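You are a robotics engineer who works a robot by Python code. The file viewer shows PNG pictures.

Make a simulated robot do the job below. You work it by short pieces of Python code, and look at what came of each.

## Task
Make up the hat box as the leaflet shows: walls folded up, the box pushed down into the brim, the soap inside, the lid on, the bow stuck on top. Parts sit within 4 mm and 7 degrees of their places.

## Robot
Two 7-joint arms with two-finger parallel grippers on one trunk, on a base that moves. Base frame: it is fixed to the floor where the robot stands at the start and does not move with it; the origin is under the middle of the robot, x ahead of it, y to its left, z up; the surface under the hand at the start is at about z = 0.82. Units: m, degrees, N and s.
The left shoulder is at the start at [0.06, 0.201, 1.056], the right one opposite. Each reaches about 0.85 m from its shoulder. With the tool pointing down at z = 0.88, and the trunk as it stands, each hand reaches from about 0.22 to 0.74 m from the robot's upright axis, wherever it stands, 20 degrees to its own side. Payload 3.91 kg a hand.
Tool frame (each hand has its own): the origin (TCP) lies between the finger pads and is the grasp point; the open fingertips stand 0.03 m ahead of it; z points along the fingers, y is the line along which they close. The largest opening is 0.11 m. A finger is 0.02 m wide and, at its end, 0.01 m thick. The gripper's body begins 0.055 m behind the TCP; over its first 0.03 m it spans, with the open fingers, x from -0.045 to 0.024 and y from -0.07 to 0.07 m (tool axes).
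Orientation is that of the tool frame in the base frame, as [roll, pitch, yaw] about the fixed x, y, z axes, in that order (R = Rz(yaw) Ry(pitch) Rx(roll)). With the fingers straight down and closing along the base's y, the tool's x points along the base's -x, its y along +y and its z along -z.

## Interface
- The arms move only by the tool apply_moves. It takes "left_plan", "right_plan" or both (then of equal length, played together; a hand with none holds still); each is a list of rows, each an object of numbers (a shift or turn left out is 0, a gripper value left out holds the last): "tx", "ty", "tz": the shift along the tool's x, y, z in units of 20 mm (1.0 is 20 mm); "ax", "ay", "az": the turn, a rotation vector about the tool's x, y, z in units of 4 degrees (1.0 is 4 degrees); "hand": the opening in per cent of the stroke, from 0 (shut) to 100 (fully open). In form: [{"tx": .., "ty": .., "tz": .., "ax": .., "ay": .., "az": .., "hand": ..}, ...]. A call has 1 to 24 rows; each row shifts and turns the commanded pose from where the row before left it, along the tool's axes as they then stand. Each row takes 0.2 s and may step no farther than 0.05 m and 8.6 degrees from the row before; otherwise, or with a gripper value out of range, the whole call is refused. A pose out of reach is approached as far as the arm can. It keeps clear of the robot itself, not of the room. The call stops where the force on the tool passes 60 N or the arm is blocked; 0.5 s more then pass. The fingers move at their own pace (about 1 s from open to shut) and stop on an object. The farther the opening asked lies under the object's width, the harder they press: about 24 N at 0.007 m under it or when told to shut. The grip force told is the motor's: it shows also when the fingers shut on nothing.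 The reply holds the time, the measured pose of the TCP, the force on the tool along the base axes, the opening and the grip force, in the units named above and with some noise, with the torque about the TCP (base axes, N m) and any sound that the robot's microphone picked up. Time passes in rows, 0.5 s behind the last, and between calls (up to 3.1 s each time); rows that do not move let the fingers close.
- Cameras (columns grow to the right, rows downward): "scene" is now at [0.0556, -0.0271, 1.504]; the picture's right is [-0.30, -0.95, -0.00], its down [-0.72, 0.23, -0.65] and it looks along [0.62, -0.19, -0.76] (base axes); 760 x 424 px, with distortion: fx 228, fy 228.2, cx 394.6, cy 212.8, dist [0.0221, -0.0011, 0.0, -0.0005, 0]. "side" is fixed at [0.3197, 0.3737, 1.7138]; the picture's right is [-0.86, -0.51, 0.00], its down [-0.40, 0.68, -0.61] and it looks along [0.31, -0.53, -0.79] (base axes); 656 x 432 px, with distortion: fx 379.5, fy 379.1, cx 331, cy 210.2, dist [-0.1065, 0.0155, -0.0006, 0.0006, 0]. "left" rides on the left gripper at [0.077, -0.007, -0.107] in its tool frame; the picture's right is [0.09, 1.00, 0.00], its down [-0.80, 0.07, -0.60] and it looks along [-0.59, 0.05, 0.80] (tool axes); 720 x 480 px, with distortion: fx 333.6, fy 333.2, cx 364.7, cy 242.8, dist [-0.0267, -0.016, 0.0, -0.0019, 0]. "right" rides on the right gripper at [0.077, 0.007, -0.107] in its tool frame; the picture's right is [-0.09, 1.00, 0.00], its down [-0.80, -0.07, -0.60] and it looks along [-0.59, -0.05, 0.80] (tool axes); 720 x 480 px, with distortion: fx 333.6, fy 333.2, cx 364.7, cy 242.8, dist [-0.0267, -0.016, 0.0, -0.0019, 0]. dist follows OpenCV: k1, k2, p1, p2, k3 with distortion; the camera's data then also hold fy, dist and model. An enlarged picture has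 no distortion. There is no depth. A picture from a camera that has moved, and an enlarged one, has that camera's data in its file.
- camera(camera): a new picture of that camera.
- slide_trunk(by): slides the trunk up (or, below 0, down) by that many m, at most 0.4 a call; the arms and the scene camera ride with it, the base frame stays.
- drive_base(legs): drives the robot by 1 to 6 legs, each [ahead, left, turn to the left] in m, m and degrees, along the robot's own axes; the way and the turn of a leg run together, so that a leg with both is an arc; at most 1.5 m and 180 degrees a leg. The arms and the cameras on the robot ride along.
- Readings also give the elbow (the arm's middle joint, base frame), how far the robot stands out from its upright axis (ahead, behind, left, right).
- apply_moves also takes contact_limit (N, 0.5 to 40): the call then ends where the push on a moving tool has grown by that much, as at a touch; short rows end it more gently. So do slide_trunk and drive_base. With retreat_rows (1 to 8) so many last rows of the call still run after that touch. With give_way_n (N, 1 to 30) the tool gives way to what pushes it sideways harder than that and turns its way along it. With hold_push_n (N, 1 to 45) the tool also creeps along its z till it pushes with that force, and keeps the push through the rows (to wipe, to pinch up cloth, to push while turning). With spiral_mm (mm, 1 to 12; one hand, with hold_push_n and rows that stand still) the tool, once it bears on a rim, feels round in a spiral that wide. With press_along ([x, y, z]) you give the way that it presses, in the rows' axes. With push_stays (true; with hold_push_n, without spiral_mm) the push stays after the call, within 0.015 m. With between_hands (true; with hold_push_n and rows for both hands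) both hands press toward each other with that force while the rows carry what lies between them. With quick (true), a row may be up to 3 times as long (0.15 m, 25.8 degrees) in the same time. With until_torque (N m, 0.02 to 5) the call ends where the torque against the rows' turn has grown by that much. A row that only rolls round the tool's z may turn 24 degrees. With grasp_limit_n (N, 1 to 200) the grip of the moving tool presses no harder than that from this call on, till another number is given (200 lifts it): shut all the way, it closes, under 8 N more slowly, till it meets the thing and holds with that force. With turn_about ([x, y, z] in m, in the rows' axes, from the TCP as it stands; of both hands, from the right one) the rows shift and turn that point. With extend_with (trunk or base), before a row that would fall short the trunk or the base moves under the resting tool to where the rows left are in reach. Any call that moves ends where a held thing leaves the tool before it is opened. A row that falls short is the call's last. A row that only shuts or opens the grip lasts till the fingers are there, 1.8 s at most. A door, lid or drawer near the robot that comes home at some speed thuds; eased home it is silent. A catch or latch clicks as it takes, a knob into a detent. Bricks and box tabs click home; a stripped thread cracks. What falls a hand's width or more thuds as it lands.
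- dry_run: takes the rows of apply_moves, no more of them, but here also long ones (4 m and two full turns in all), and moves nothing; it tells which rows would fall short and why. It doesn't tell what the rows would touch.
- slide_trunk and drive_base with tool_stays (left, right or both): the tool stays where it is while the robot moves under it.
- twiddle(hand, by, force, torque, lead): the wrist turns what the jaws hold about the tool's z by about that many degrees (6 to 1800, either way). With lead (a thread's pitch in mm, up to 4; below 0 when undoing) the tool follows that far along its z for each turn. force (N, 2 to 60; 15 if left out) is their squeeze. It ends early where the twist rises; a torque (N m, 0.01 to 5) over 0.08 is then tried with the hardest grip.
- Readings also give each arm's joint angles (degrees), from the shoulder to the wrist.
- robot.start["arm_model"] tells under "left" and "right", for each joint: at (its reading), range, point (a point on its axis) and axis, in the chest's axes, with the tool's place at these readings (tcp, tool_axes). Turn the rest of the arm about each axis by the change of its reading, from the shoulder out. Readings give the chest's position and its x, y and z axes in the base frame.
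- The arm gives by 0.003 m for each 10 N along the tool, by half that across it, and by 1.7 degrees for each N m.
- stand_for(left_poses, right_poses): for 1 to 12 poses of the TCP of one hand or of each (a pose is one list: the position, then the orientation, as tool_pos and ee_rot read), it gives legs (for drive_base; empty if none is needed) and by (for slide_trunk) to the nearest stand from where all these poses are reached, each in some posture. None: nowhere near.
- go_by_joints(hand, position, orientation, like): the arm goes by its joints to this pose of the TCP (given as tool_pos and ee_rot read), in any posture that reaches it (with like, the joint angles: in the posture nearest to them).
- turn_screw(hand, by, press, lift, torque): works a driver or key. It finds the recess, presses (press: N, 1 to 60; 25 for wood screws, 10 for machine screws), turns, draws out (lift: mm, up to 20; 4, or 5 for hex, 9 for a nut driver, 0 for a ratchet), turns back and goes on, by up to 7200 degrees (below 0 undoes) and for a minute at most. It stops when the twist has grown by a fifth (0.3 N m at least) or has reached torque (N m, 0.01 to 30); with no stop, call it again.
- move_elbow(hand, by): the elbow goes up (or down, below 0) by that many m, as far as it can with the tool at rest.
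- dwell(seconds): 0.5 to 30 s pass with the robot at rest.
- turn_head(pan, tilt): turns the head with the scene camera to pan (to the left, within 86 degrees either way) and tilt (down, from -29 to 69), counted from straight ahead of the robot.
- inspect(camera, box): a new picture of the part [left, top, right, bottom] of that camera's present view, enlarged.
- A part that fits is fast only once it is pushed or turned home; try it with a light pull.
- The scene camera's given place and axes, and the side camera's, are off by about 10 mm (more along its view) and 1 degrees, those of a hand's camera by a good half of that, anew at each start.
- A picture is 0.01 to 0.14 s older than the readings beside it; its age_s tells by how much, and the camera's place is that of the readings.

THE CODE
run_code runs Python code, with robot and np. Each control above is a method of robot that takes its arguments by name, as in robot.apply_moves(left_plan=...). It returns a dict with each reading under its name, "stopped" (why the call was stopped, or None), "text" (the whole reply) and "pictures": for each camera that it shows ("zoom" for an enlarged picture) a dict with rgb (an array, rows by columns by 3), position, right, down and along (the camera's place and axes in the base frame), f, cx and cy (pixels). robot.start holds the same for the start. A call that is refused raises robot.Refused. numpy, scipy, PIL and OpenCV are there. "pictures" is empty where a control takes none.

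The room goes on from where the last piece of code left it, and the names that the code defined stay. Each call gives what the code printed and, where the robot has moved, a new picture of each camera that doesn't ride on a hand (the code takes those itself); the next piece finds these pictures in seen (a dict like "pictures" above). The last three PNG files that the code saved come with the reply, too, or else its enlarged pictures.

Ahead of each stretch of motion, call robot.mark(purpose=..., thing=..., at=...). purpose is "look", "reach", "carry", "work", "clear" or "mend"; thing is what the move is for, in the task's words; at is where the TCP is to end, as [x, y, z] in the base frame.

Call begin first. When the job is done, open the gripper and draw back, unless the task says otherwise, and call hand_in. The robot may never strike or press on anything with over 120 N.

Request:
begin()

```text
The code runs in /workdir/runs/start0.
t: 0.0
left_tool_pos: [0.4453, 0.0028, 1.1174]
left_ee_rot: [180.0, -0.1, -179.9]
left_wrist_force: [-0.8, 0.6, 0.6]
left_wrist_torque: [-0.01, 0.03, 0.0]
left_opening: 0.1098
left_grasp_force: 0.1
left_joint angles: [-36.9, 32.0, -1.8, 77.4, -15.4, 82.7, 38.9]
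left_elbow: [0.2022, 0.1988, 1.3605]
right_tool_pos: [0.3266, -0.3031, 1.0977]
right_ee_rot: [180.0, -0.1, -179.9]
right_wrist_force: [-0.2, 0.6, 0.1]
right_wrist_torque: [-0.01, 0.03, -0.01]
right_opening: 0.1101
right_grasp_force: 0.0
right_joint angles: [-15.3, -6.9, -15.7, 109.3, -22.4, 78.1, 4.5]
right_elbow: [0.0205, -0.3249, 1.3674]
trunk travel left (down, up): [-0.5, 0.09]
robot x, y, heading: [-0.0008, 0.0043, -0.0]
stands out: [0.498, 0.287, 0.297, 0.391]
chest position: [0.0014, -0.0004, 1.0564]
chest axes: [[1.0, 0.0, -0.0013], [0.0, 1.0, 0.0007], [0.0013, -0.0007, 1.0]]
head pan, tilt: [-17.3, 49.2]
at 0 s; pictures: scene, side
```

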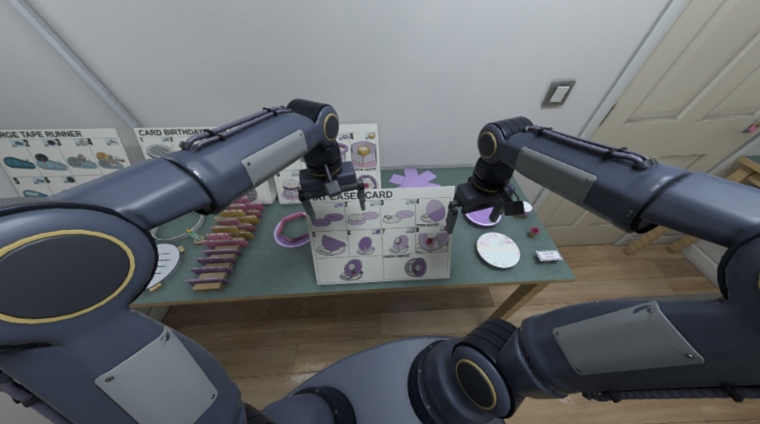

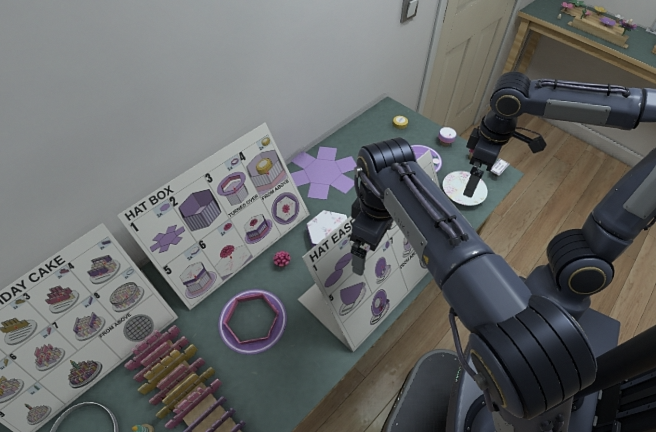

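```python
from PIL import Image
def sv(r,name,key=None):
    p=r['pictures']
    k=key or list(p.keys())[0]
    Image.fromarray(p[k]['rgb']).save(name)
    return p[k]
r=robot.inspect(camera='side',box=[110,115,320,315]); z1=sv(r,'a.png'); print({k:v for k,v in z1.items() if k!='rgb'}, z1['rgb'].shape)
r=robot.inspect(camera='side',box=[200,190,380,370]); z2=sv(r,'b.png')
r=robot.inspect(camera='side',box=[270,90,530,260]); z3=sv(r,'c.png')
print(robot.start.keys())
```

```text
{'position': array([0.3197, 0.3737, 1.7138]), 'right': array([-0.8623, -0.5064,  0.    ]), 'down': array([-0.4014,  0.6836, -0.6096]), 'along': array([ 0.3087, -0.5256, -0.7927]), 'f': 791.3, 'cx': 581.1, 'cy': 207.6, 'age_s': 0.044} (437, 656, 3)
dict_keys(['stopped', 'text', 't', 'left_tool_pos', 'left_ee_rot', 'left_wrist_force', 'left_wrist_torque', 'left_opening', 'left_grasp_force', 'left_joint angles', 'left_elbow', 'right_tool_pos', 'right_ee_rot', 'right_wrist_force', 'right_wrist_torque', 'right_opening', 'right_grasp_force', 'right_joint angles', 'right_elbow', 'trunk travel left (down, up)', 'robot x, y, heading', 'stands out', 'chest position', 'chest axes', 'head pan, tilt', 'pictures', 'arm_model'])
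at 0 s; pictures: a.png, b.png, c.png
```

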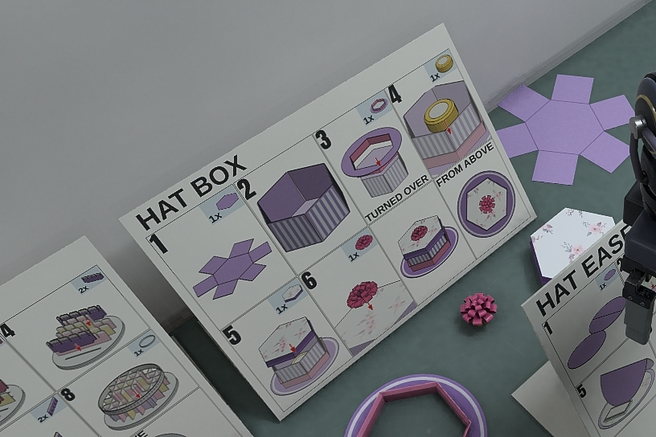

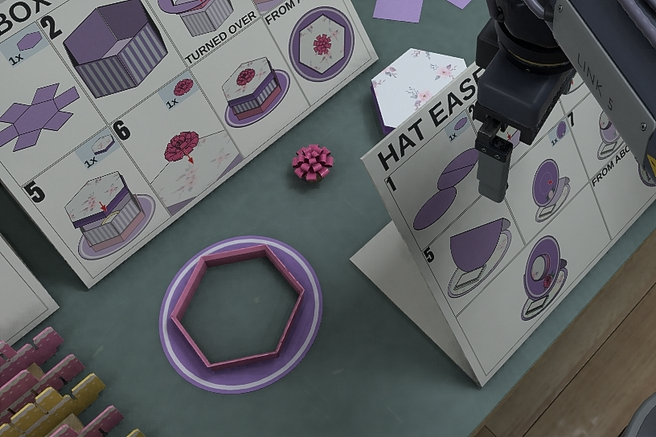

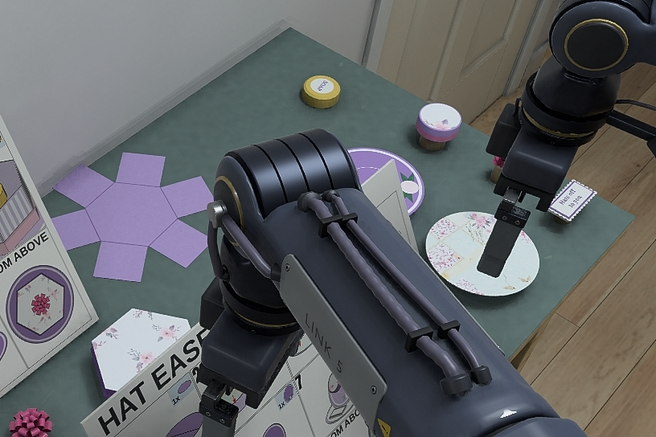

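```python
r=robot.inspect(camera='side',box=[205,130,305,235]); z1=sv(r,'a.png')
r=robot.inspect(camera='side',box=[135,170,235,275]); z1=sv(r,'b.png')
r=robot.inspect(camera='side',box=[165,215,275,305]); z1=sv(r,'c.png')
```

```text
at 0 s; pictures: a.png, b.png, c.png
```

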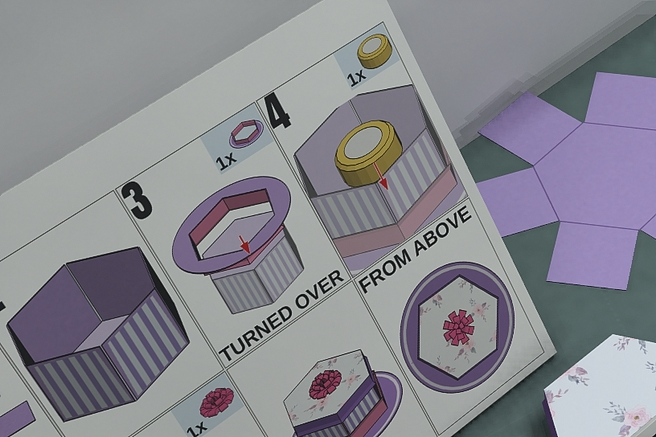

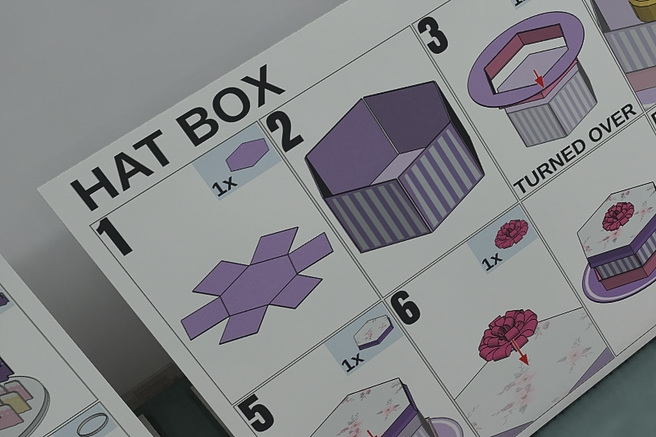

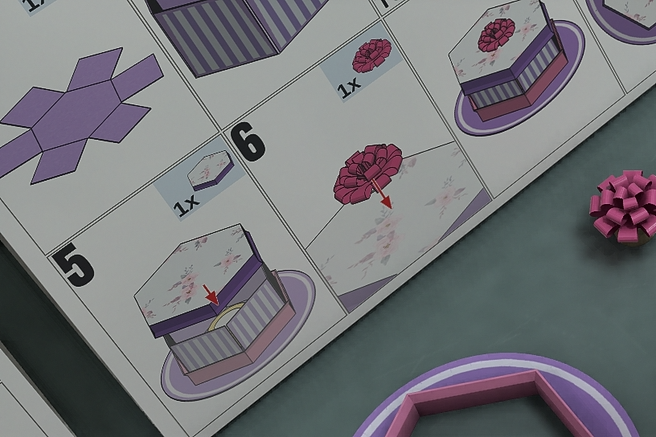

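```python
r=robot.camera(camera='left'); L0=sv(r,'a.png');print({k:v for k,v in L0.items() if k!='rgb'})
r=robot.camera(camera='right'); R0=sv(r,'b.png');print({k:v for k,v in R0.items() if k!='rgb'})
r=robot.inspect(camera='scene',box=[260,110,580,300]); S0=sv(r,'c.png');print({k:v for k,v in S0.items() if k!='rgb'})
print(robot.start['arm_model'])
```

```text
{'position': array([ 0.3673, -0.0029,  1.2241]), 'right': array([-0.0874,  0.9962,  0.0024]), 'down': array([0.8014, 0.0689, 0.5941]), 'along': array([ 0.5917,  0.0539, -0.8044]), 'f': 333.6, 'cx': 364.7, 'cy': 242.8, 'fy': 333.2, 'dist': array([-0.0267, -0.016 ,  0.    , -0.0019,  0.    ]), 'model': 'radial', 'age_s': 0.05}
{'position': array([ 0.249 , -0.2967,  1.2042]), 'right': array([ 8.850e-02,  9.961e-01, -9.000e-04]), 'down': array([ 0.8028, -0.0708,  0.5921]), 'along': array([ 0.5898, -0.0531, -0.8058]), 'f': 333.6, 'cx': 364.7, 'cy': 242.8, 'fy': 333.2, 'dist': array([-0.0267, -0.016 ,  0.    , -0.0019,  0.    ]), 'model': 'radial', 'age_s': 0.021}
{'position': array([ 0.0556, -0.0271,  1.504 ]), 'right': array([-2.974e-01, -9.548e-01, -3.000e-04]), 'down': array([-0.7239,  0.2257, -0.652 ]), 'along': array([ 0.6225, -0.1937, -0.7583]), 'f': 508.1, 'cx': 324.6, 'cy': 227.8, 'age_s': 0.035}
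{'left': {'at': [-36.92, 31.98, -1.83, 77.43, -15.42, 82.72, 38.86], 'range': [[-129.0, 129.0], [-84.0, 118.0], [-147.0, 147.0], [2.0, 152.0], [-164.0, 164.0], [-115.0, 115.0], [-172.0, 172.0]], 'point': [[0.0588, 0.1469, -0.151], [0.0586, 0.2022, 0.0002], [0.1014, 0.2014, 0.0921], [0.2013, 0.1997, 0.3065], [0.2784, 0.1376, 0.2941], [0.4424, 0.0055, 0.2676], [0.4425, 0.0054, 0.1976]], 'axis': [[-0.0013, 0.3436, 0.9391], [0.601, 0.7508, -0.2739], [-0.4222, 0.0073, -0.9065], [0.579, 0.7716, -0.2635], [-0.7727, 0.6225, 0.1248], [0.6274, 0.7787, 0.0004], [-0.0018, 0.0009, 1.0]], 'slides': [False, False, False, False, False, False, False], 'tcp': [0.4427, 0.0053, 0.0626], 'tool_axes': [[-1.0, 0.0, -0.0018], [0.0, 1.0, -0.0009], [0.0018, -0.0009, -1.0]]}, 'right': {'at': [-15.28, -6.86, -15.72, 109.33, -22.4, 78.08, 4.51], 'range': [[-129.0, 129.0], [-84.0, 118.0], [-147.0, 147.0], [2.0, 152.0], [-164.0, 164.0], [-115.0, 115.0], [-172.0, 172.0]], 'point': [[0.0588, -0.1456, -0.1508], [0.0586, -0.2006, 0.0004], [0.0468, -0.2381, 0.0939], [0.0193, -0.3255, 0.3121], [0.1167, -0.3178, 0.2916], [0.3237, -0.3015, 0.2481], [0.3238, -0.3016, 0.1781]], 'axis': [[0.0013, 0.3422, -0.9396], [-0.264, 0.9064, 0.3298], [-0.1164, -0.3693, 0.922], [0.0053, 0.928, 0.3724], [0.9757, 0.0768, -0.2052], [-0.0786, 0.9969, -0.0007], [0.0015, -0.0005, -1.0]], 'slides': [False, False, False, False, False, False, False], 'tcp': [0.324, -0.3016, 0.0431], 'tool_axes': [[-1.0, 0.0, -0.0015], [0.0, 1.0, -0.0005], [0.0015, -0.0005, -1.0]]}}
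at 0 s; pictures: a.png, b.png, c.png
```

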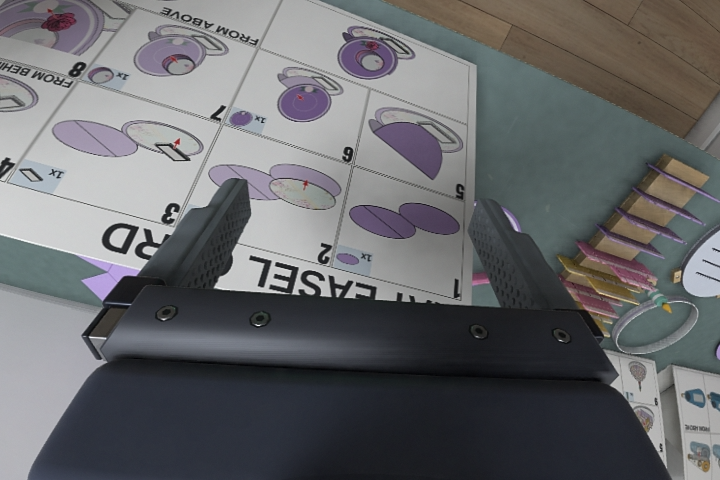

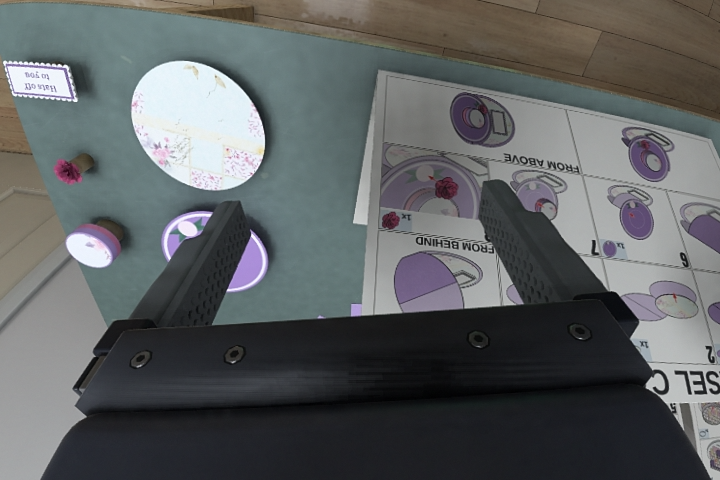

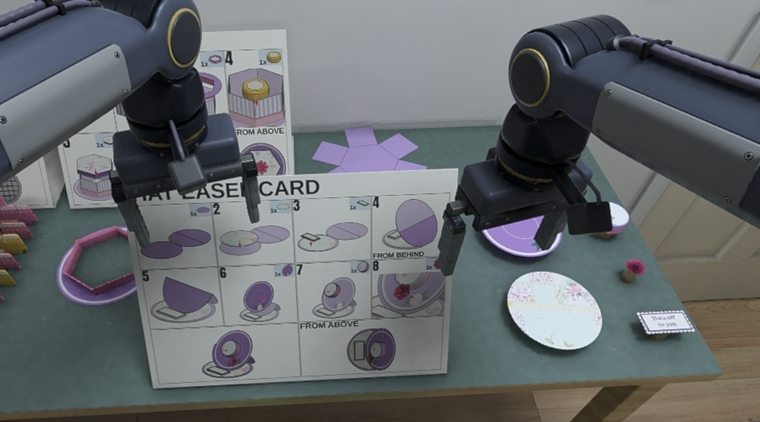

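```python
import cv2
from scipy.spatial.transform import Rotation as Rot
np.set_printoptions(precision=4,suppress=True)
def ray(p,u,v):
    if 'dist' in p and p.get('dist') is not None:
        K=np.array([[p['f'],0,p['cx']],[0,p.get('fy',p['f']),p['cy']],[0,0,1]])
        x,y=cv2.undistortPoints(np.array([[[u,v]]],float),K,np.array(p['dist'],float))[0,0]
    else:
        x,y=(u-p['cx'])/p['f'],(v-p['cy'])/p['f']
    d=x*np.array(p['right'])+y*np.array(p['down'])+np.array(p['along'])
    return np.array(p['position']),d/np.linalg.norm(d)
def onz(p,u,v,z):
    o,d=ray(p,u,v); return o+d*(z-o[2])/d[2]
def proj(p,X):
    X=np.atleast_2d(X)-np.array(p['position'])
    c=np.stack([X@np.array(p['right']),X@np.array(p['down']),X@np.array(p['along'])],1)
    if 'dist' in p and p.get('dist') is not None:
        K=np.array([[p['f'],0,p['cx']],[0,p.get('fy',p['f']),p['cy']],[0,0,1]])
        return cv2.projectPoints(c,np.zeros(3),np.zeros(3),K,np.array(p['dist'],float))[0][:,0]
    return np.stack([c[:,0]/c[:,2]*p['f']+p['cx'],c[:,1]/c[:,2]*p['f']+p['cy']],1)
def tri(obs):
    A=np.zeros((3,3));b=np.zeros(3)
    for p,u,v in obs:
        o,d=ray(p,u,v);M=np.eye(3)-np.outer(d,d);A+=M;b+=M@o
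    X=np.linalg.solve(A,b)
    return X,[np.linalg.norm(np.cross(X-ray(p,u,v)[0],ray(p,u,v)[1])) for p,u,v in obs]
def big(p,name,s=2):
    im=Image.fromarray(p['rgb']); im=im.resize((im.width*s,im.height*s),Image.BICUBIC); im.save(name)
def zoom(cam,box,name=None,s=1):
    r=robot.inspect(camera=cam,box=box); p=r['pictures']['zoom']
    if name: big(p,name,s)
    return p
zn=zoom('side',[275,135,385,208],'a.png',2)
zb=zoom('side',[198,283,308,356],'b.png',2)
zl=zoom('side',[262,202,372,275],'c.png',2)
```

```text
at 0 s; pictures: a.png, b.png, c.png
```

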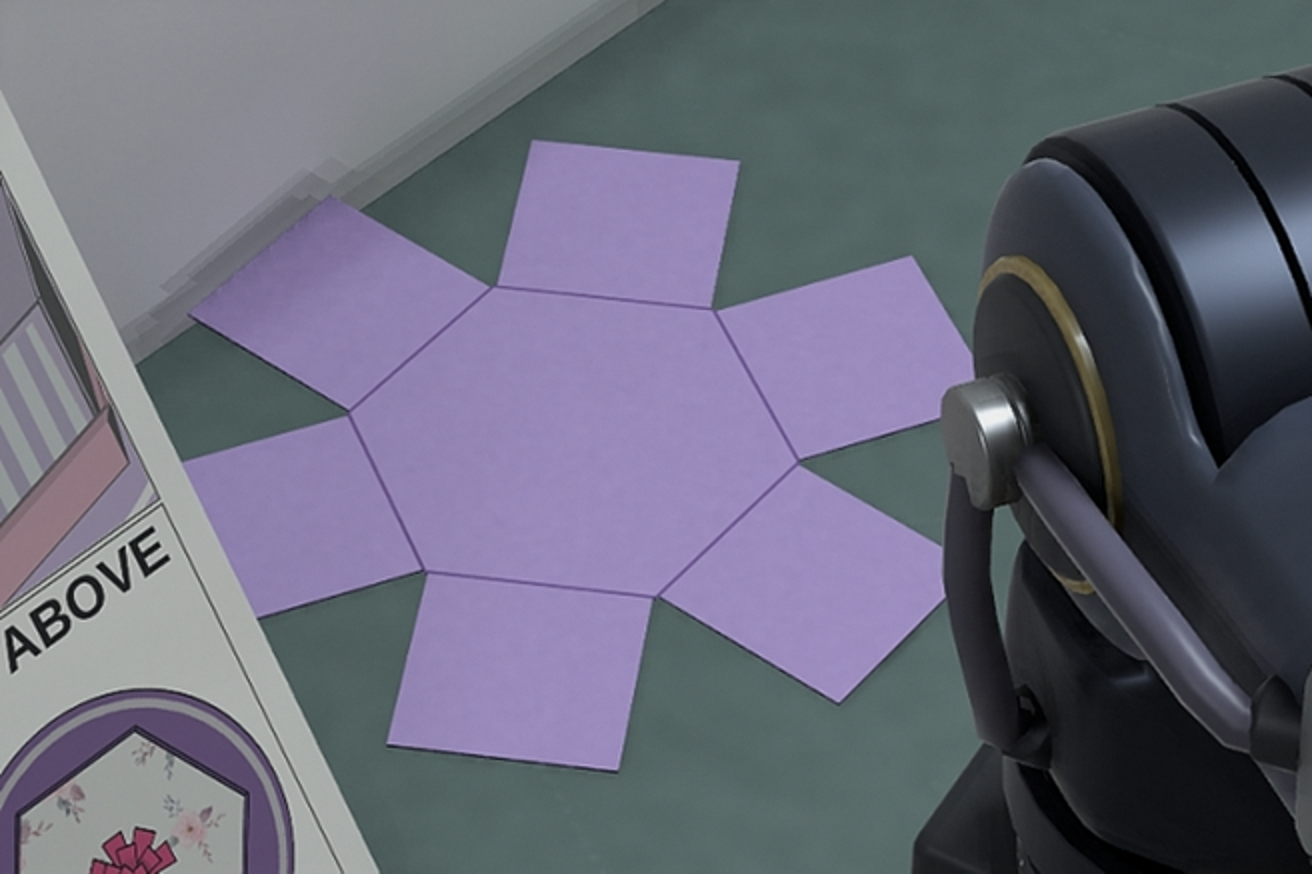

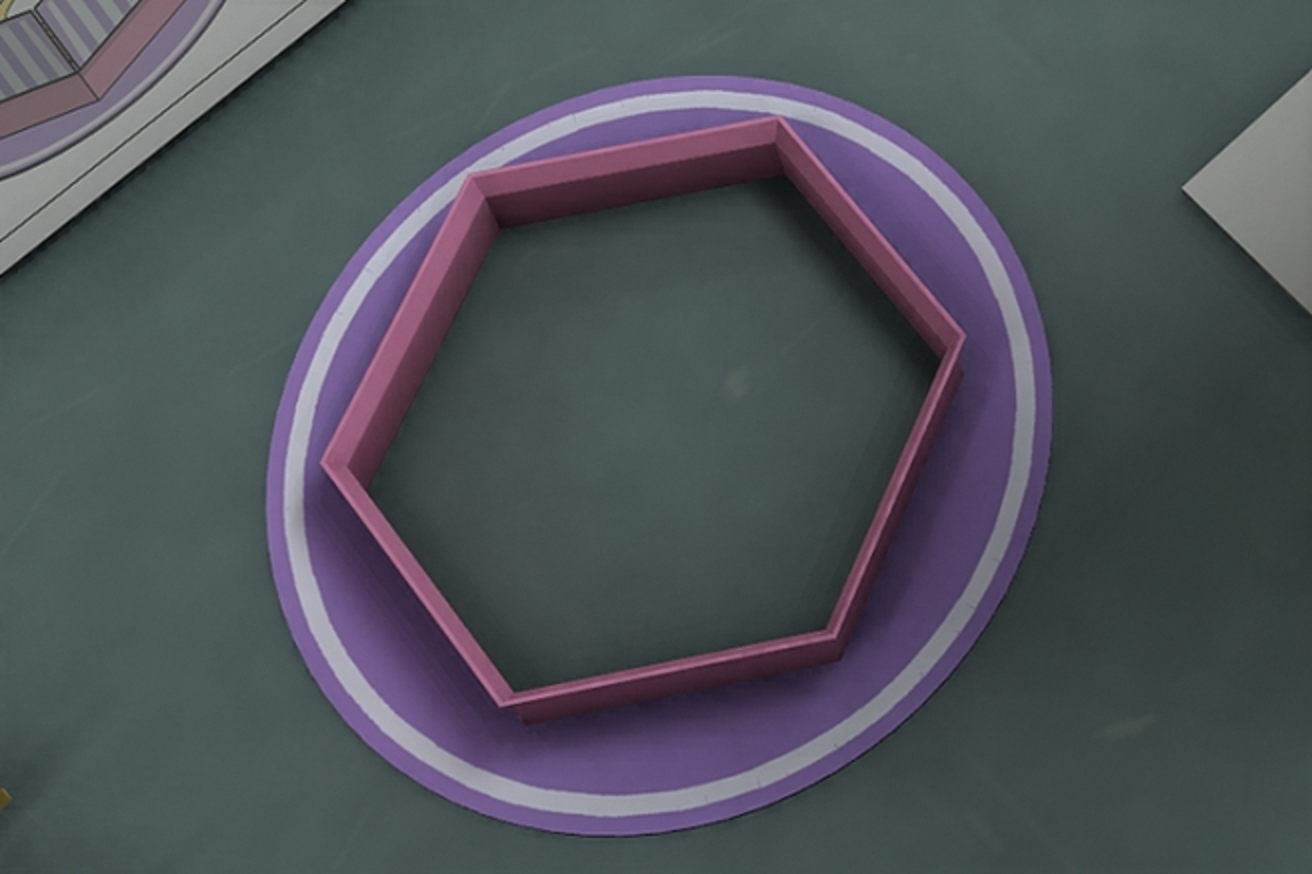

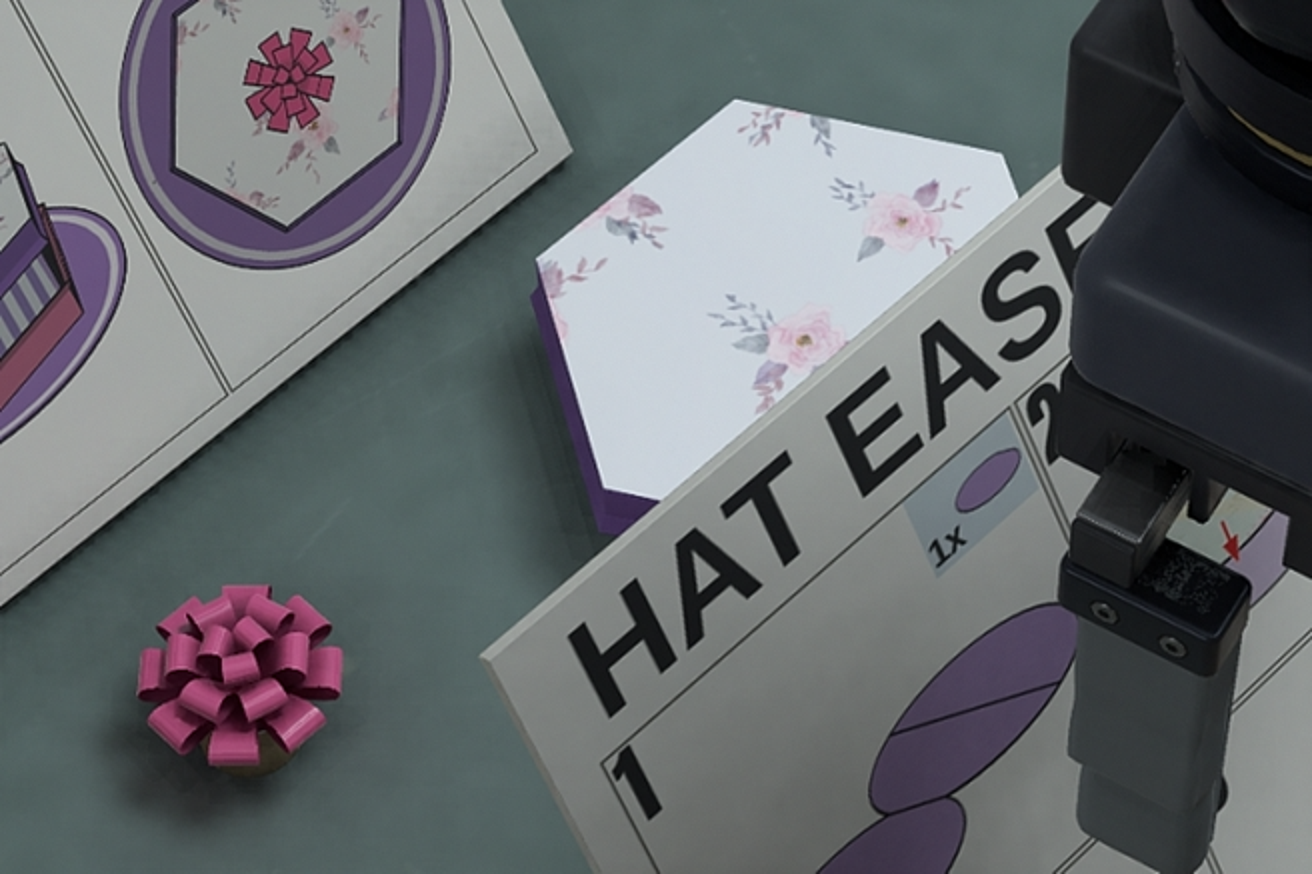

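```python
def P(p,pts,z,s=2): return np.array([onz(p,(u+.5)/s-.5,(v+.5)/s-.5,z) for u,v in pts])
hexn=P(zn,[(494,287),(715,309),(799,462),(656,597),(425,571),(349,411)],0.821)
print('net hex',hexn,hexn.mean(0)); print(np.linalg.norm(hexn-np.roll(hexn,1,0),axis=1))
fl=P(zn,[(533,140),(740,161),(912,256),(838,703),(618,771),(387,744),(189,316),(331,196)],0.821); print(fl)
print(np.linalg.norm(fl[0]-hexn[0]),np.linalg.norm(fl[1]-hexn[1]),np.linalg.norm(fl[4]-hexn[3]),np.linalg.norm(fl[0]-fl[1]))
print('table back edge',P(zn,[(140,360),(660,2)],0.82))
for z in (0.84,0.845):
    b=P(zb,[(470,176),(782,117),(965,335),(834,636),(503,707),(321,463)],z);print(z,b,b.mean(0),np.linalg.norm(b-np.roll(b,1,0),axis=1))
print('inner bottom',P(zb,[(499,227),(785,174),(370,487)],0.82))
print('outer bottom',P(zb,[(524,724),(842,657),(962,372)],0.822))
d=P(zb,[(700,75),(1053,410),(620,836),(266,500),(400,215),(930,720)],0.822);print(d)
l=P(zl,[(736,99),(1003,153),(603,488),(536,261)],0.838);print('lid',l,np.linalg.norm(l-np.roll(l,1,0),axis=1))
print('lid bottom',P(zl,[(598,533),(531,294)],0.82))
print('bow',P(zl,[(240,665),(137,680),(342,675)],0.85),P(zl,[(250,760)],0.82))
print('hatbox leaflet foot',P(zl,[(572,152),(0,605)],0.82))
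print('soap',P(z3,[(321,86)],0.835,1), P(z3,[(438,117)],0.85,1))
print('easel leaflet corners')
print(tri([(z2,362,157),(L0,470,300)]) )
print(P(z2,[(481,386),(350,260)],0.82,1))
print(P(S0,[(155,387),(447,371)],0.82,1))
print(P(L0,[(477,65)],0.82,1),P(R0,[(378,70),(354,222)],0.82,1))
print(tri([(zl,482/2,657/2),(S0,113,180)]))
print(tri([(z3,397,158),(S0,458,170)]))
```

```text
net hex [[ 0.8189 -0.3799  0.821 ]
 [ 0.7613 -0.4037  0.821 ]
 [ 0.7126 -0.365   0.821 ]
 [ 0.7213 -0.3035  0.821 ]
 [ 0.7788 -0.2804  0.821 ]
 [ 0.8279 -0.3193  0.821 ]] [ 0.7701 -0.342   0.821 ]
[0.0613 0.0623 0.0622 0.0621 0.062  0.0627]
[[ 0.8406 -0.4363  0.821 ]
 [ 0.7849 -0.4589  0.821 ]
 [ 0.724  -0.4499  0.821 ]
 [ 0.6621 -0.2959  0.821 ]
 [ 0.6996 -0.2476  0.821 ]
 [ 0.7554 -0.2252  0.821 ]
 [ 0.886  -0.3273  0.821 ]
 [ 0.8781 -0.3875  0.821 ]]
0.060390715892392366 0.05997297227043393 0.06002531019433153 0.0601023153253541
table back edge [[ 0.8888 -0.3071  0.82  ]
 [ 0.8397 -0.5067  0.82  ]]
0.84 [[0.7256 0.1524 0.84  ]
 [0.6753 0.1068 0.84  ]
 [0.6117 0.1274 0.84  ]
 [0.5976 0.1934 0.84  ]
 [0.6466 0.2387 0.84  ]
 [0.7114 0.2184 0.84  ]] [0.6614 0.1729 0.84  ] [0.0675 0.0679 0.0669 0.0674 0.0668 0.0679]
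0.845 [[0.7233 0.1537 0.845 ]
 [0.6733 0.1083 0.845 ]
 [0.61   0.1288 0.845 ]
 [0.596  0.1944 0.845 ]
 [0.6447 0.2395 0.845 ]
 [0.7092 0.2193 0.845 ]] [0.6594 0.174  0.845 ] [0.0671 0.0675 0.0666 0.067  0.0664 0.0676]
inner bottom [[0.7216 0.1535 0.82  ]
 [0.6746 0.1114 0.82  ]
 [0.7079 0.2136 0.82  ]]
outer bottom [[0.6474 0.2365 0.822 ]
 [0.5993 0.1923 0.822 ]
 [0.6134 0.1295 0.822 ]]
[[0.7048 0.1024 0.822 ]
 [0.5916 0.1266 0.822 ]
 [0.6165 0.2443 0.822 ]
 [0.7242 0.2273 0.822 ]
 [0.7414 0.1629 0.822 ]
 [0.576  0.1936 0.822 ]]
lid [[ 0.6796 -0.196   0.838 ]
 [ 0.615  -0.2147  0.838 ]
 [ 0.6476 -0.0837  0.838 ]
 [ 0.6956 -0.13    0.838 ]] [0.0679 0.0672 0.135  0.0666]
lid bottom [[ 0.6488 -0.082   0.82  ]
 [ 0.699  -0.1314  0.82  ]]
bow [[ 0.6876  0.0023  0.85  ]
 [ 0.705   0.0169  0.85  ]
 [ 0.6668 -0.007   0.85  ]] [[0.6843 0.0085 0.82  ]]
hatbox leaflet foot [[ 0.7135 -0.1728  0.82  ]
 [ 0.7573  0.0044  0.82  ]]
soap [[ 0.655  -0.6911  0.835 ]] [[ 0.4805 -0.6942  0.85  ]]
easel leaflet corners
(array([0.5478, 0.0815, 1.0636]), [np.float64(0.016045861156597466), np.float64(0.01604586115659756)])
[[0.4122 0.1148 0.82  ]
 [0.5955 0.0698 0.82  ]]
[[ 0.4073  0.112   0.82  ]
 [ 0.3074 -0.2885  0.82  ]]
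[[0.4131 0.1256 0.82  ]] [[ 0.3087 -0.2883  0.82  ]
 [ 0.4937 -0.3335  0.82  ]]
(array([0.5543, 0.0826, 1.0801]), [np.float64(0.0028105842841577634), np.float64(0.0028105842841578315)])
(array([ 0.4492, -0.3239,  1.0801]), [np.float64(0.005126334043762763), np.float64(0.005126334043762766)])
at 0 s; pictures: none, as the robot has not moved
```

```python
zbase=zoom('side',[330,230,656,432],'a.png',2)
zf=zoom('right',[150,170,330,290],'b.png',1)
zs=zoom('side',[370,95,480,168],'c.png',2)
def T(X):
    X=np.atleast_2d(X); c,s=np.cos(np.radians(-14)),np.sin(np.radians(-14))
    return np.c_[X[:,0]*c+X[:,1]*s,-X[:,0]*s+X[:,1]*c,X[:,2]]
def B(X):
    X=np.atleast_2d(X); c,s=np.cos(np.radians(-14)),np.sin(np.radians(-14))
    return np.c_[X[:,0]*c-X[:,1]*s,X[:,0]*s+X[:,1]*c,X[:,2]].squeeze()
side0=robot.start['pictures']['side']; scene0=robot.start['pictures']['scene']
print('table corners',T(P(side0,[(387,95),(522,172),(310,425)],0.82,1)))
print(T(P(scene0,[(574,279),(140,309)],0.82,1)))
print('rack',T(P(side0,[(175,325),(215,370),(243,430),(125,365)],0.85,1)))
print(robot.dry_run(left_plan=[{'tx':-10,'tz':10}])['text'])
```

```text
table corners [[ 0.9443 -0.6141  0.82  ]
 [ 0.3601 -0.6088  0.82  ]
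 [ 0.3297  0.3918  0.82  ]]
[[ 0.3424 -0.5918  0.82  ]
 [ 0.3295  0.6968  0.82  ]]
rack [[0.7084 0.4732 0.85  ]
 [0.5551 0.4658 0.85  ]
 [0.4156 0.4979 0.85  ]
 [0.7081 0.6115 0.85  ]]
every row is in reach
at 0 s; pictures: scene, side, a.png, b.png, c.png
```

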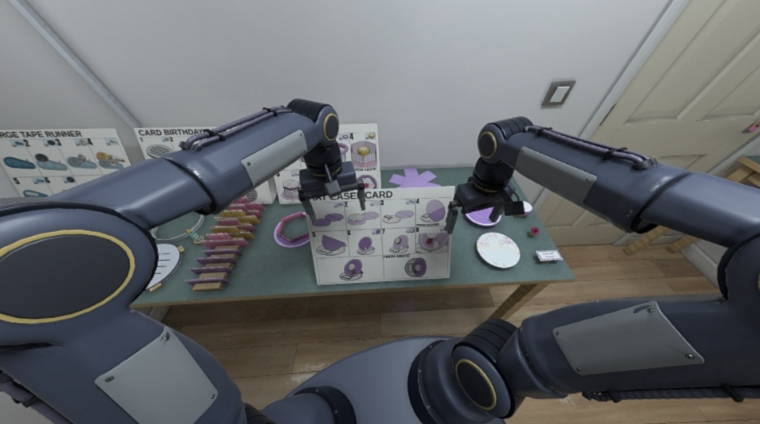

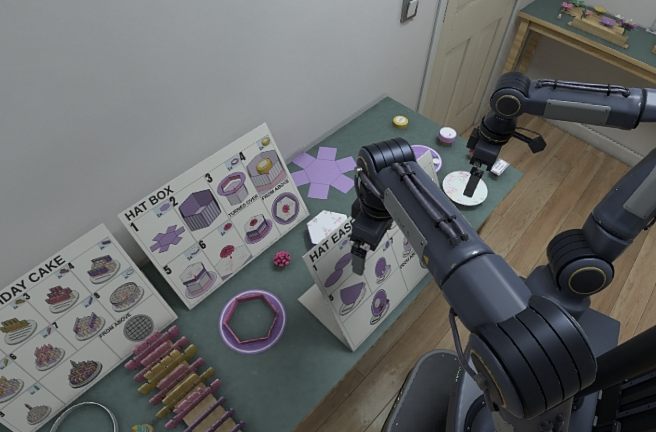

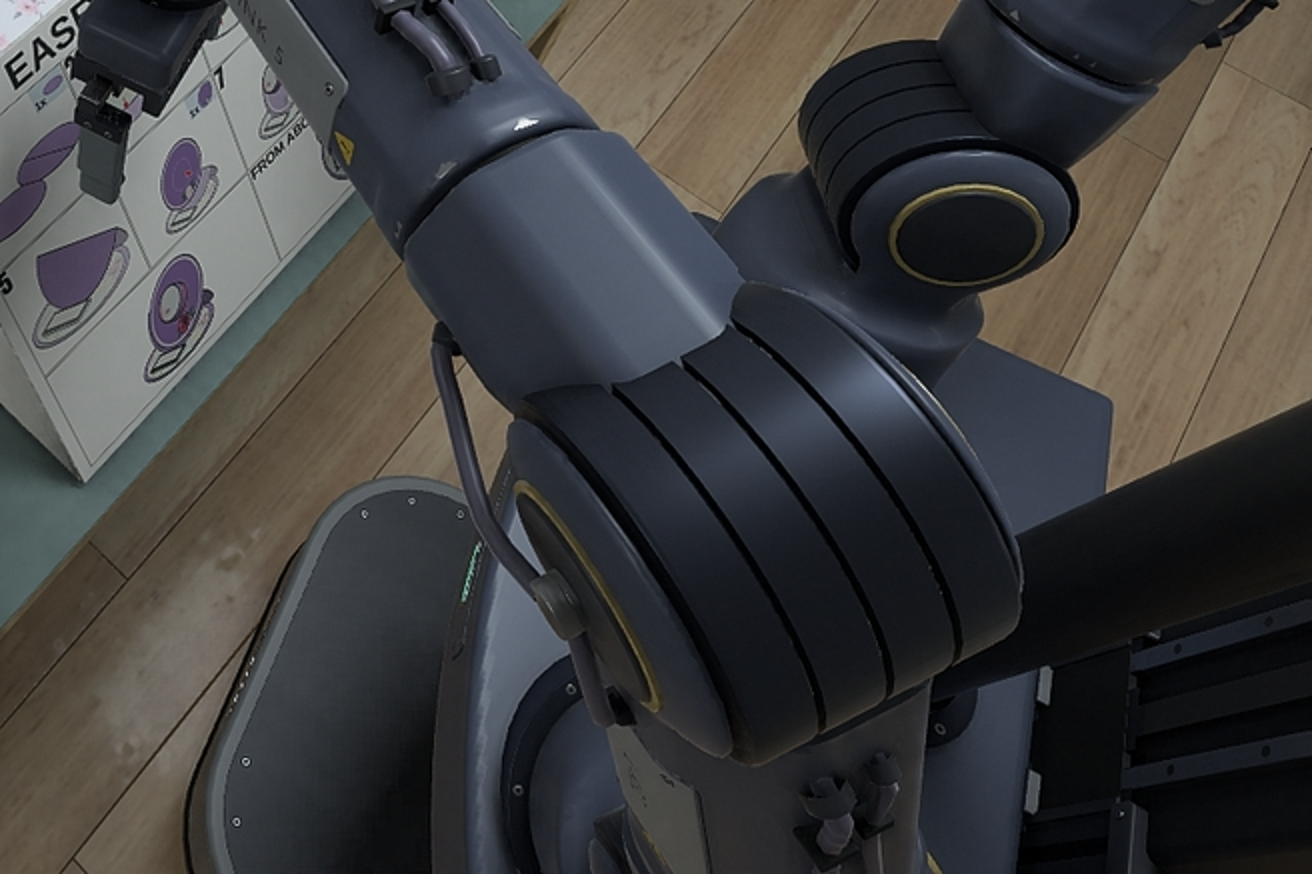

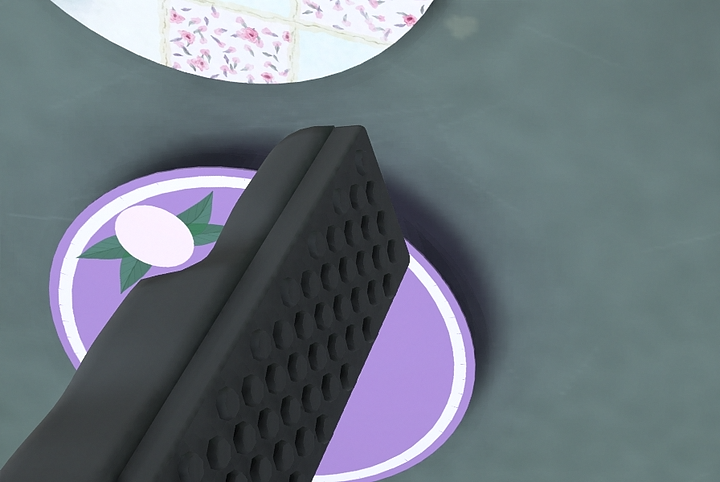

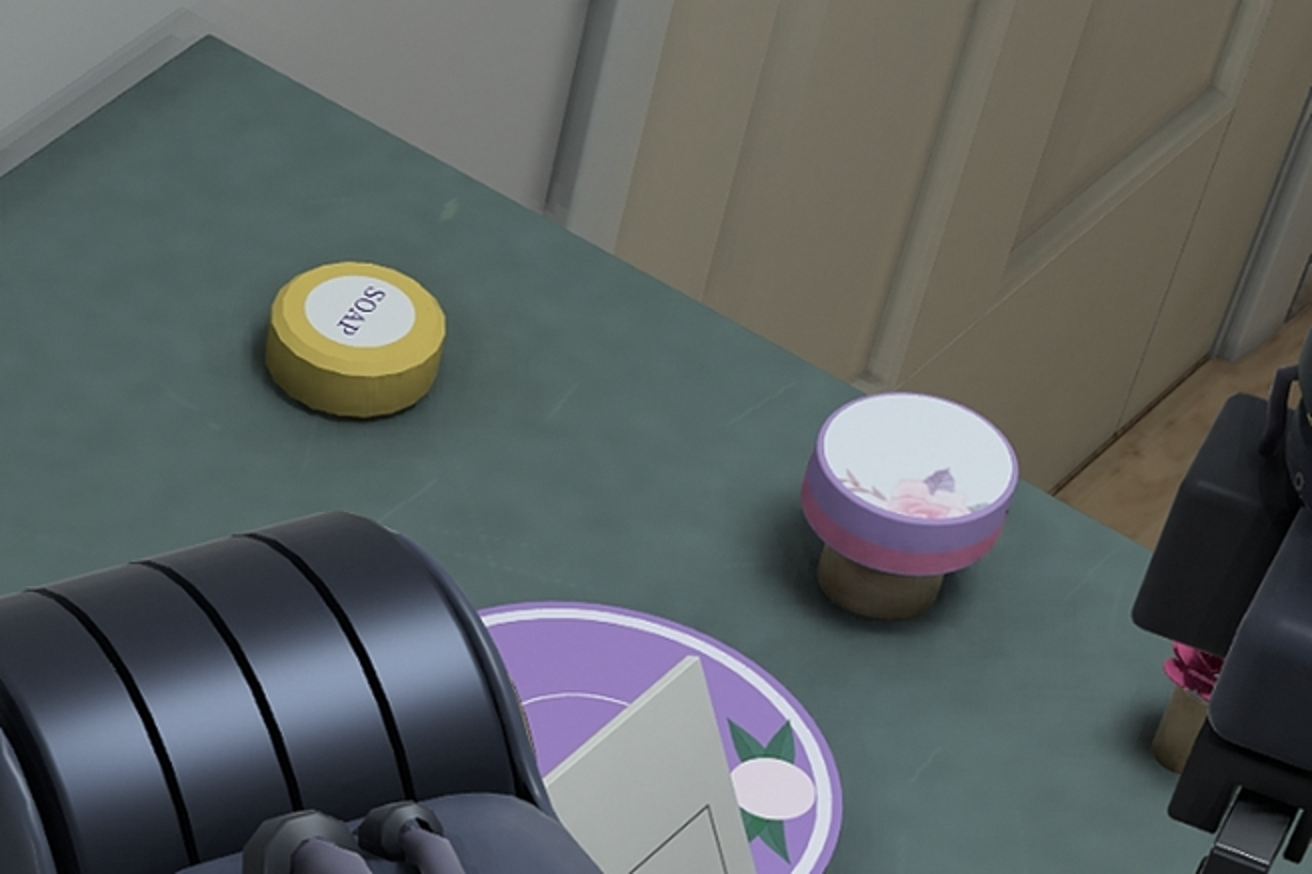

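```python
zt=zoom('scene',[230,280,520,424],'a.png',1)
for z in (0.75,0.8,0.85,0.9,0.95,1.0):
    print(z,P(scene0,[(400,337),(330,360),(295,385)],z,1)[:,:2].ravel(), P(zbase,[(500,450),(455,570),(432,720),(435,860)],z)[:,:2].ravel())
for z in (0.1,0.2,0.3):
    print(z,P(zbase,[(370,480),(290,570),(190,800)],z)[:,:2].ravel())
zz=zoom('side',[296,160,352,204],'b.png',2)
```

```text
0.75 [ 0.2076 -0.0911  0.2121  0.1127  0.1847  0.206 ] [ 0.176  -0.0739  0.177   0.0192  0.1601  0.1125  0.1334  0.1827]
0.8 [ 0.1975 -0.0868  0.2018  0.1034  0.1761  0.1905] [ 0.1834 -0.0507  0.1844  0.0376  0.1684  0.1261  0.1431  0.1926]
0.85 [ 0.1874 -0.0826  0.1914  0.0942  0.1675  0.1751] [ 0.1909 -0.0275  0.1918  0.056   0.1766  0.1396  0.1527  0.2025]
0.9 [ 0.1774 -0.0783  0.181   0.0849  0.159   0.1596] [ 0.1983 -0.0043  0.1992  0.0744  0.1849  0.1532  0.1624  0.2124]
0.95 [ 0.1673 -0.0741  0.1706  0.0756  0.1504  0.1442] [0.2058 0.0189 0.2066 0.0928 0.1932 0.1667 0.172  0.2223]
1.0 [ 0.1572 -0.0699  0.1602  0.0664  0.1419  0.1287] [0.2133 0.0422 0.214  0.1112 0.2015 0.1803 0.1817 0.2322]
0.1 [ 0.1992 -0.265   0.2407 -0.1259  0.2415  0.1314]
0.2 [ 0.2067 -0.2254  0.2456 -0.0949  0.2464  0.1465]
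0.3 [ 0.2141 -0.1858  0.2505 -0.064   0.2512  0.1615]
at 0 s; pictures: a.png, b.png
```

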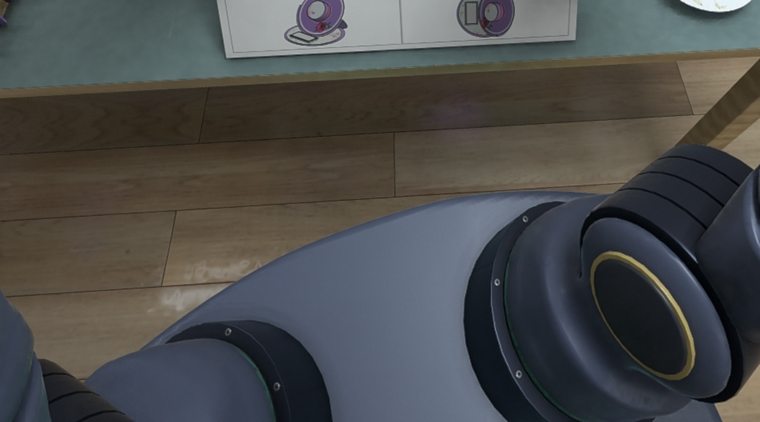

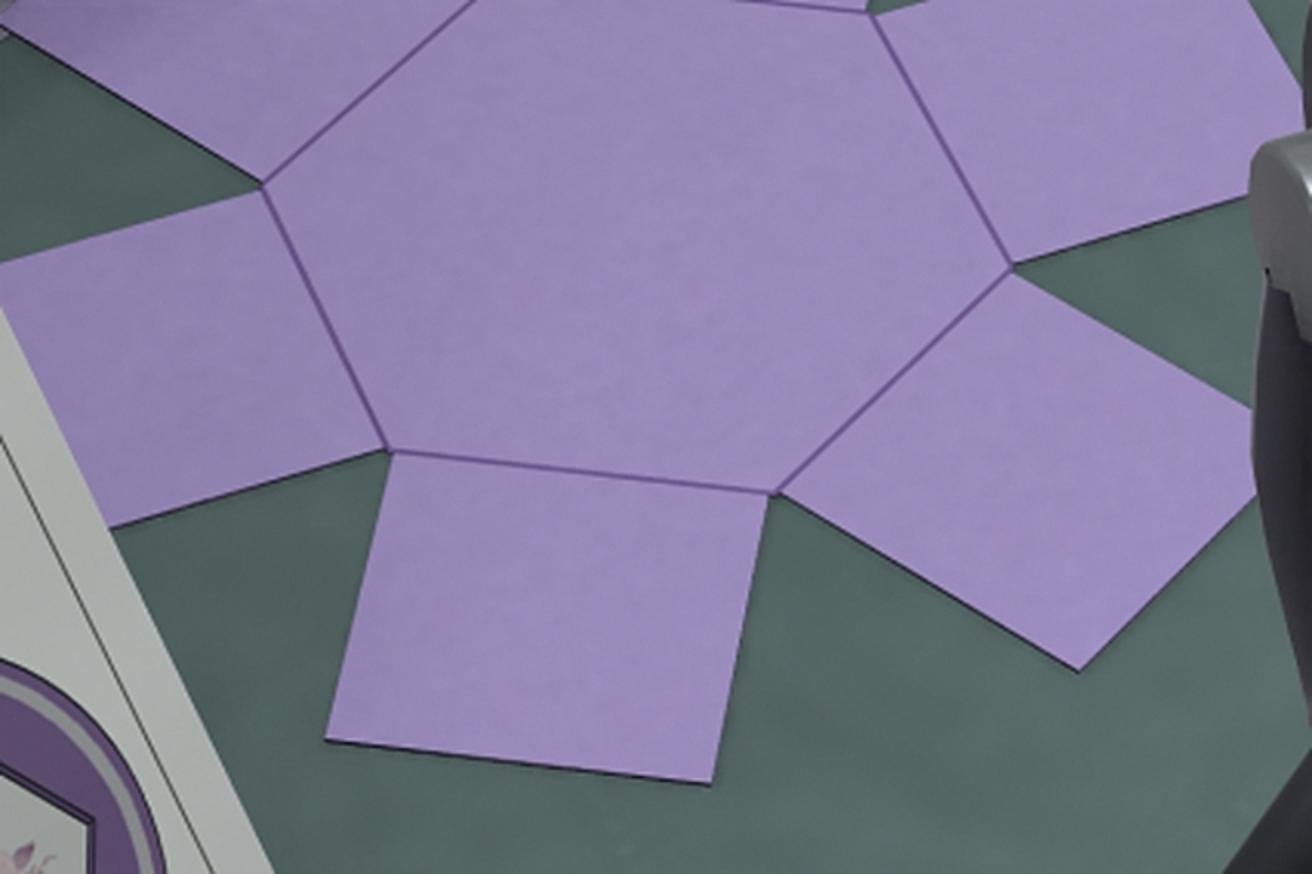

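```python
from scipy.spatial.transform import Slerp
from scipy.interpolate import CubicSpline, PchipInterpolator
AM=robot.start['arm_model']
st=dict(robot.start)
def upd(r):
    global st
    for k,v in r.items():
        if k not in('pictures',): st[k]=v
    return r
def Rm(e): return Rot.from_euler('xyz',e,degrees=True).as_matrix()
def pose(h): return np.array(st[h+'_tool_pos'],float),Rm(st[h+'_ee_rot'])
def Rdown(yaw,tilt=0,roll=0):
    # yaw: base-frame heading of the tool's x (camera side); tilt>0: fingers lean away from the camera side
    return Rm([180,0,yaw])@Rot.from_euler('y',-tilt,degrees=True).as_matrix()@Rot.from_euler('x',roll,degrees=True).as_matrix()
def eul(R): return Rot.from_matrix(R).as_euler('xyz',degrees=True)
def chest(): return np.array(st['chest position'],float),np.array(st['chest axes'],float).T
def fk(h,q,ch=None):
    m=AM[h]; c,C=ch or chest()
    R=np.eye(3);t=np.zeros(3);pts=[];axs=[]
    for i in range(7):
        p=np.array(m['point'][i]);a=np.array(m['axis'][i]);a=a/np.linalg.norm(a)
        pts.append(R@p+t);axs.append(R@a)
        Ri=Rot.from_rotvec(a*np.radians(q[i]-m['at'][i])).as_matrix()
        t=R@(p-Ri@p)+t;R=R@Ri
    tcp=R@np.array(m['tcp'])+t;Rt=R@np.array(m['tool_axes']).T
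    return c+C@tcp,C@Rt,np.array([c+C@p for p in pts]),np.array([C@a for a in axs])
def ik(h,p,R,q0,ch=None,n=60):
    q=np.array(q0,float);rg=np.array(AM[h]['range'])
    for _ in range(n):
        t,Rt,pts,axs=fk(h,q,ch)
        e=np.r_[p-t,0.3*Rot.from_matrix(R@Rt.T).as_rotvec()]
        if np.linalg.norm(e)<2e-4:break
        J=np.r_[np.cross(axs,t-pts).T,0.3*axs.T]
        s=min(1,0.03/np.linalg.norm(e))
        q=np.clip(q+np.degrees(J.T@np.linalg.solve(J@J.T+1e-4*np.eye(6),e*s)),rg[:,0],rg[:,1])
    return q,np.linalg.norm(e)
def quad(a,b,c,d,n=45):
    s=np.linspace(0,1,n)[:,None,None];t=np.linspace(0,1,n)[None,:,None]
    a,b,c,d=map(np.array,(a,b,c,d))
    return ((a*(1-s)+b*s)*(1-t)+(d*(1-s)+c*s)*t).reshape(-1,3)
OB={'easel':B(np.r_[quad([.367,-.207,.82],[.367,.215,.82],[.52,.215,1.083],[.52,-.207,1.083]),quad([.561,-.207,.82],[.561,.215,.82],[.52,.215,1.083],[.52,-.207,1.083])]),
    'hatleaf':B(quad([.734,.003,.82],[.734,.425,.82],[.885,.425,1.083],[.885,.003,1.083])),
    'wall':B(quad([.945,-.7,.82],[.945,.7,.82],[.945,.7,1.5],[.945,-.7,1.5],70))}
def segd(P_,a,b):
    d=b-a;t=np.clip((P_-a)@d/(d@d),0,1);return np.linalg.norm(P_-a-t[:,None]*d,axis=1).min()
def boxd(P_,p,R,lo,hi):
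    L=(P_-p)@R;return np.linalg.norm(np.maximum(np.maximum(np.array(lo)-L,L-np.array(hi)),0),axis=1).min()
def clear(h,q,ch=None):
    t,Rt,pts,axs=fk(h,q,ch);out={}
    for k,P_ in OB.items():
        d={'upper':segd(P_,pts[1],pts[3])-.06,'fore':segd(P_,pts[3],pts[5])-.048,'j6':segd(P_,pts[5]-.03*axs[5],pts[5]+.03*axs[5])-.045,
           'wrist':segd(P_,pts[5],t-.1*Rt[:,2])-.045,'body':boxd(P_,t,Rt,[-.045,-.075,-.11],[.03,.075,-.05]),'cam':boxd(P_,t,Rt,[0,-.03,-.14],[.1,.03,-.085]),'fing':boxd(P_,t,Rt,[-.01,-.07,-.055],[.01,.07,.03])}
        m=min(d,key=d.get);out[k]=(m,round(d[m],3))
    return out
def mkchest(w,u,hd=-14,z=1.146):
    return B([w,u,z]),Rot.from_euler('z',hd,degrees=True).as_matrix()
def trace(h,poses,q,ch=None):
    p0,R0_=fk(h,q,ch)[:2]
    for p,R in poses:
        sl=Slerp([0,1],Rot.from_matrix([R0_,R]))
        for s in np.linspace(0,1,8)[1:]:
            q,e=ik(h,p0+(p-p0)*s,sl(s).as_matrix(),q,ch)
        p0,R0_=p,R
        print(h,T(p)[0],'err %.4f'%e,q.round(0),'elbow',T(fk(h,q,ch)[2][3])[0].round(2),clear(h,q,ch))
    return q
netc=hexn.mean(0); 
g=netc+np.array([np.cos(np.radians(172)),np.sin(np.radians(172)),0])*0.09; g[2]=0.85
chA=mkchest(0.105,-0.22)
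trace('left',[(g+[0,0,.3],Rdown(172)),(g+[0,0,.1],Rdown(172)),(g,Rdown(172))],st['left_joint angles'],chA)
soap=B([0.80,-0.508,0.85])
trace('right',[(soap+[0,0,.1],Rdown(160,20)),(soap,Rdown(160,20))],st['right_joint angles'],chA)
print(Rdown(180,20))
print(robot.stand_for(left_poses=[list(g)+list(eul(Rdown(172)))],right_poses=[list(soap)+list(eul(Rdown(160,20)))])['text'])
print(T(tri([(side0,264,122),(scene0,378,124)])[0]),T(P(side0,[(189,309),(309,215)],0.82,1)))
```

```text
left [ 0.7405 -0.1549  1.15  ] err 0.0002 [-20.  62.  -5.  30. -15.  95.  23.] elbow [ 0.44 -0.06  1.33] {'easel': ('upper', np.float64(0.188)), 'hatleaf': ('fing', np.float64(0.166)), 'wall': ('j6', np.float64(0.151))}
left [ 0.7405 -0.1549  0.95  ] err 0.0000 [-15.  71.  -6.  48. -16.  66.  26.] elbow [ 0.47 -0.06  1.28] {'easel': ('cam', np.float64(0.109)), 'hatleaf': ('body', np.float64(0.094)), 'wall': ('j6', np.float64(0.149))}
left [ 0.7405 -0.1549  0.85  ] err 0.0000 [-12.  81.  -6.  45. -16.  58.  26.] elbow [ 0.49 -0.06  1.22] {'easel': ('fore', np.float64(0.049)), 'hatleaf': ('body', np.float64(0.079)), 'wall': ('j6', np.float64(0.149))}
right [ 0.8   -0.508  0.95 ] err 0.0001 [  1.  61. -15.  57.  -9.  40.   3.] elbow [ 0.46 -0.48  1.3 ] {'easel': ('fore', np.float64(0.276)), 'hatleaf': ('body', np.float64(0.436)), 'wall': ('body', np.float64(0.112))}
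right [ 0.8   -0.508  0.85 ] err 0.0000 [  5.  72. -14.  53.  -9.  32.   2.] elbow [ 0.48 -0.48  1.23] {'easel': ('fore', np.float64(0.25)), 'hatleaf': ('body', np.float64(0.432)), 'wall': ('body', np.float64(0.112))}
[[-0.9397  0.      0.342 ]
 [ 0.      1.      0.    ]
 [-0.342   0.     -0.9397]]
legs: [[0.225, -0.3, 0.0]]
by: -0.2
[[0.8995 0.0005 1.0622]] [[0.7364 0.4251 0.82  ]
 [0.7347 0.0072 0.82  ]]
at 0 s; pictures: scene, side
```

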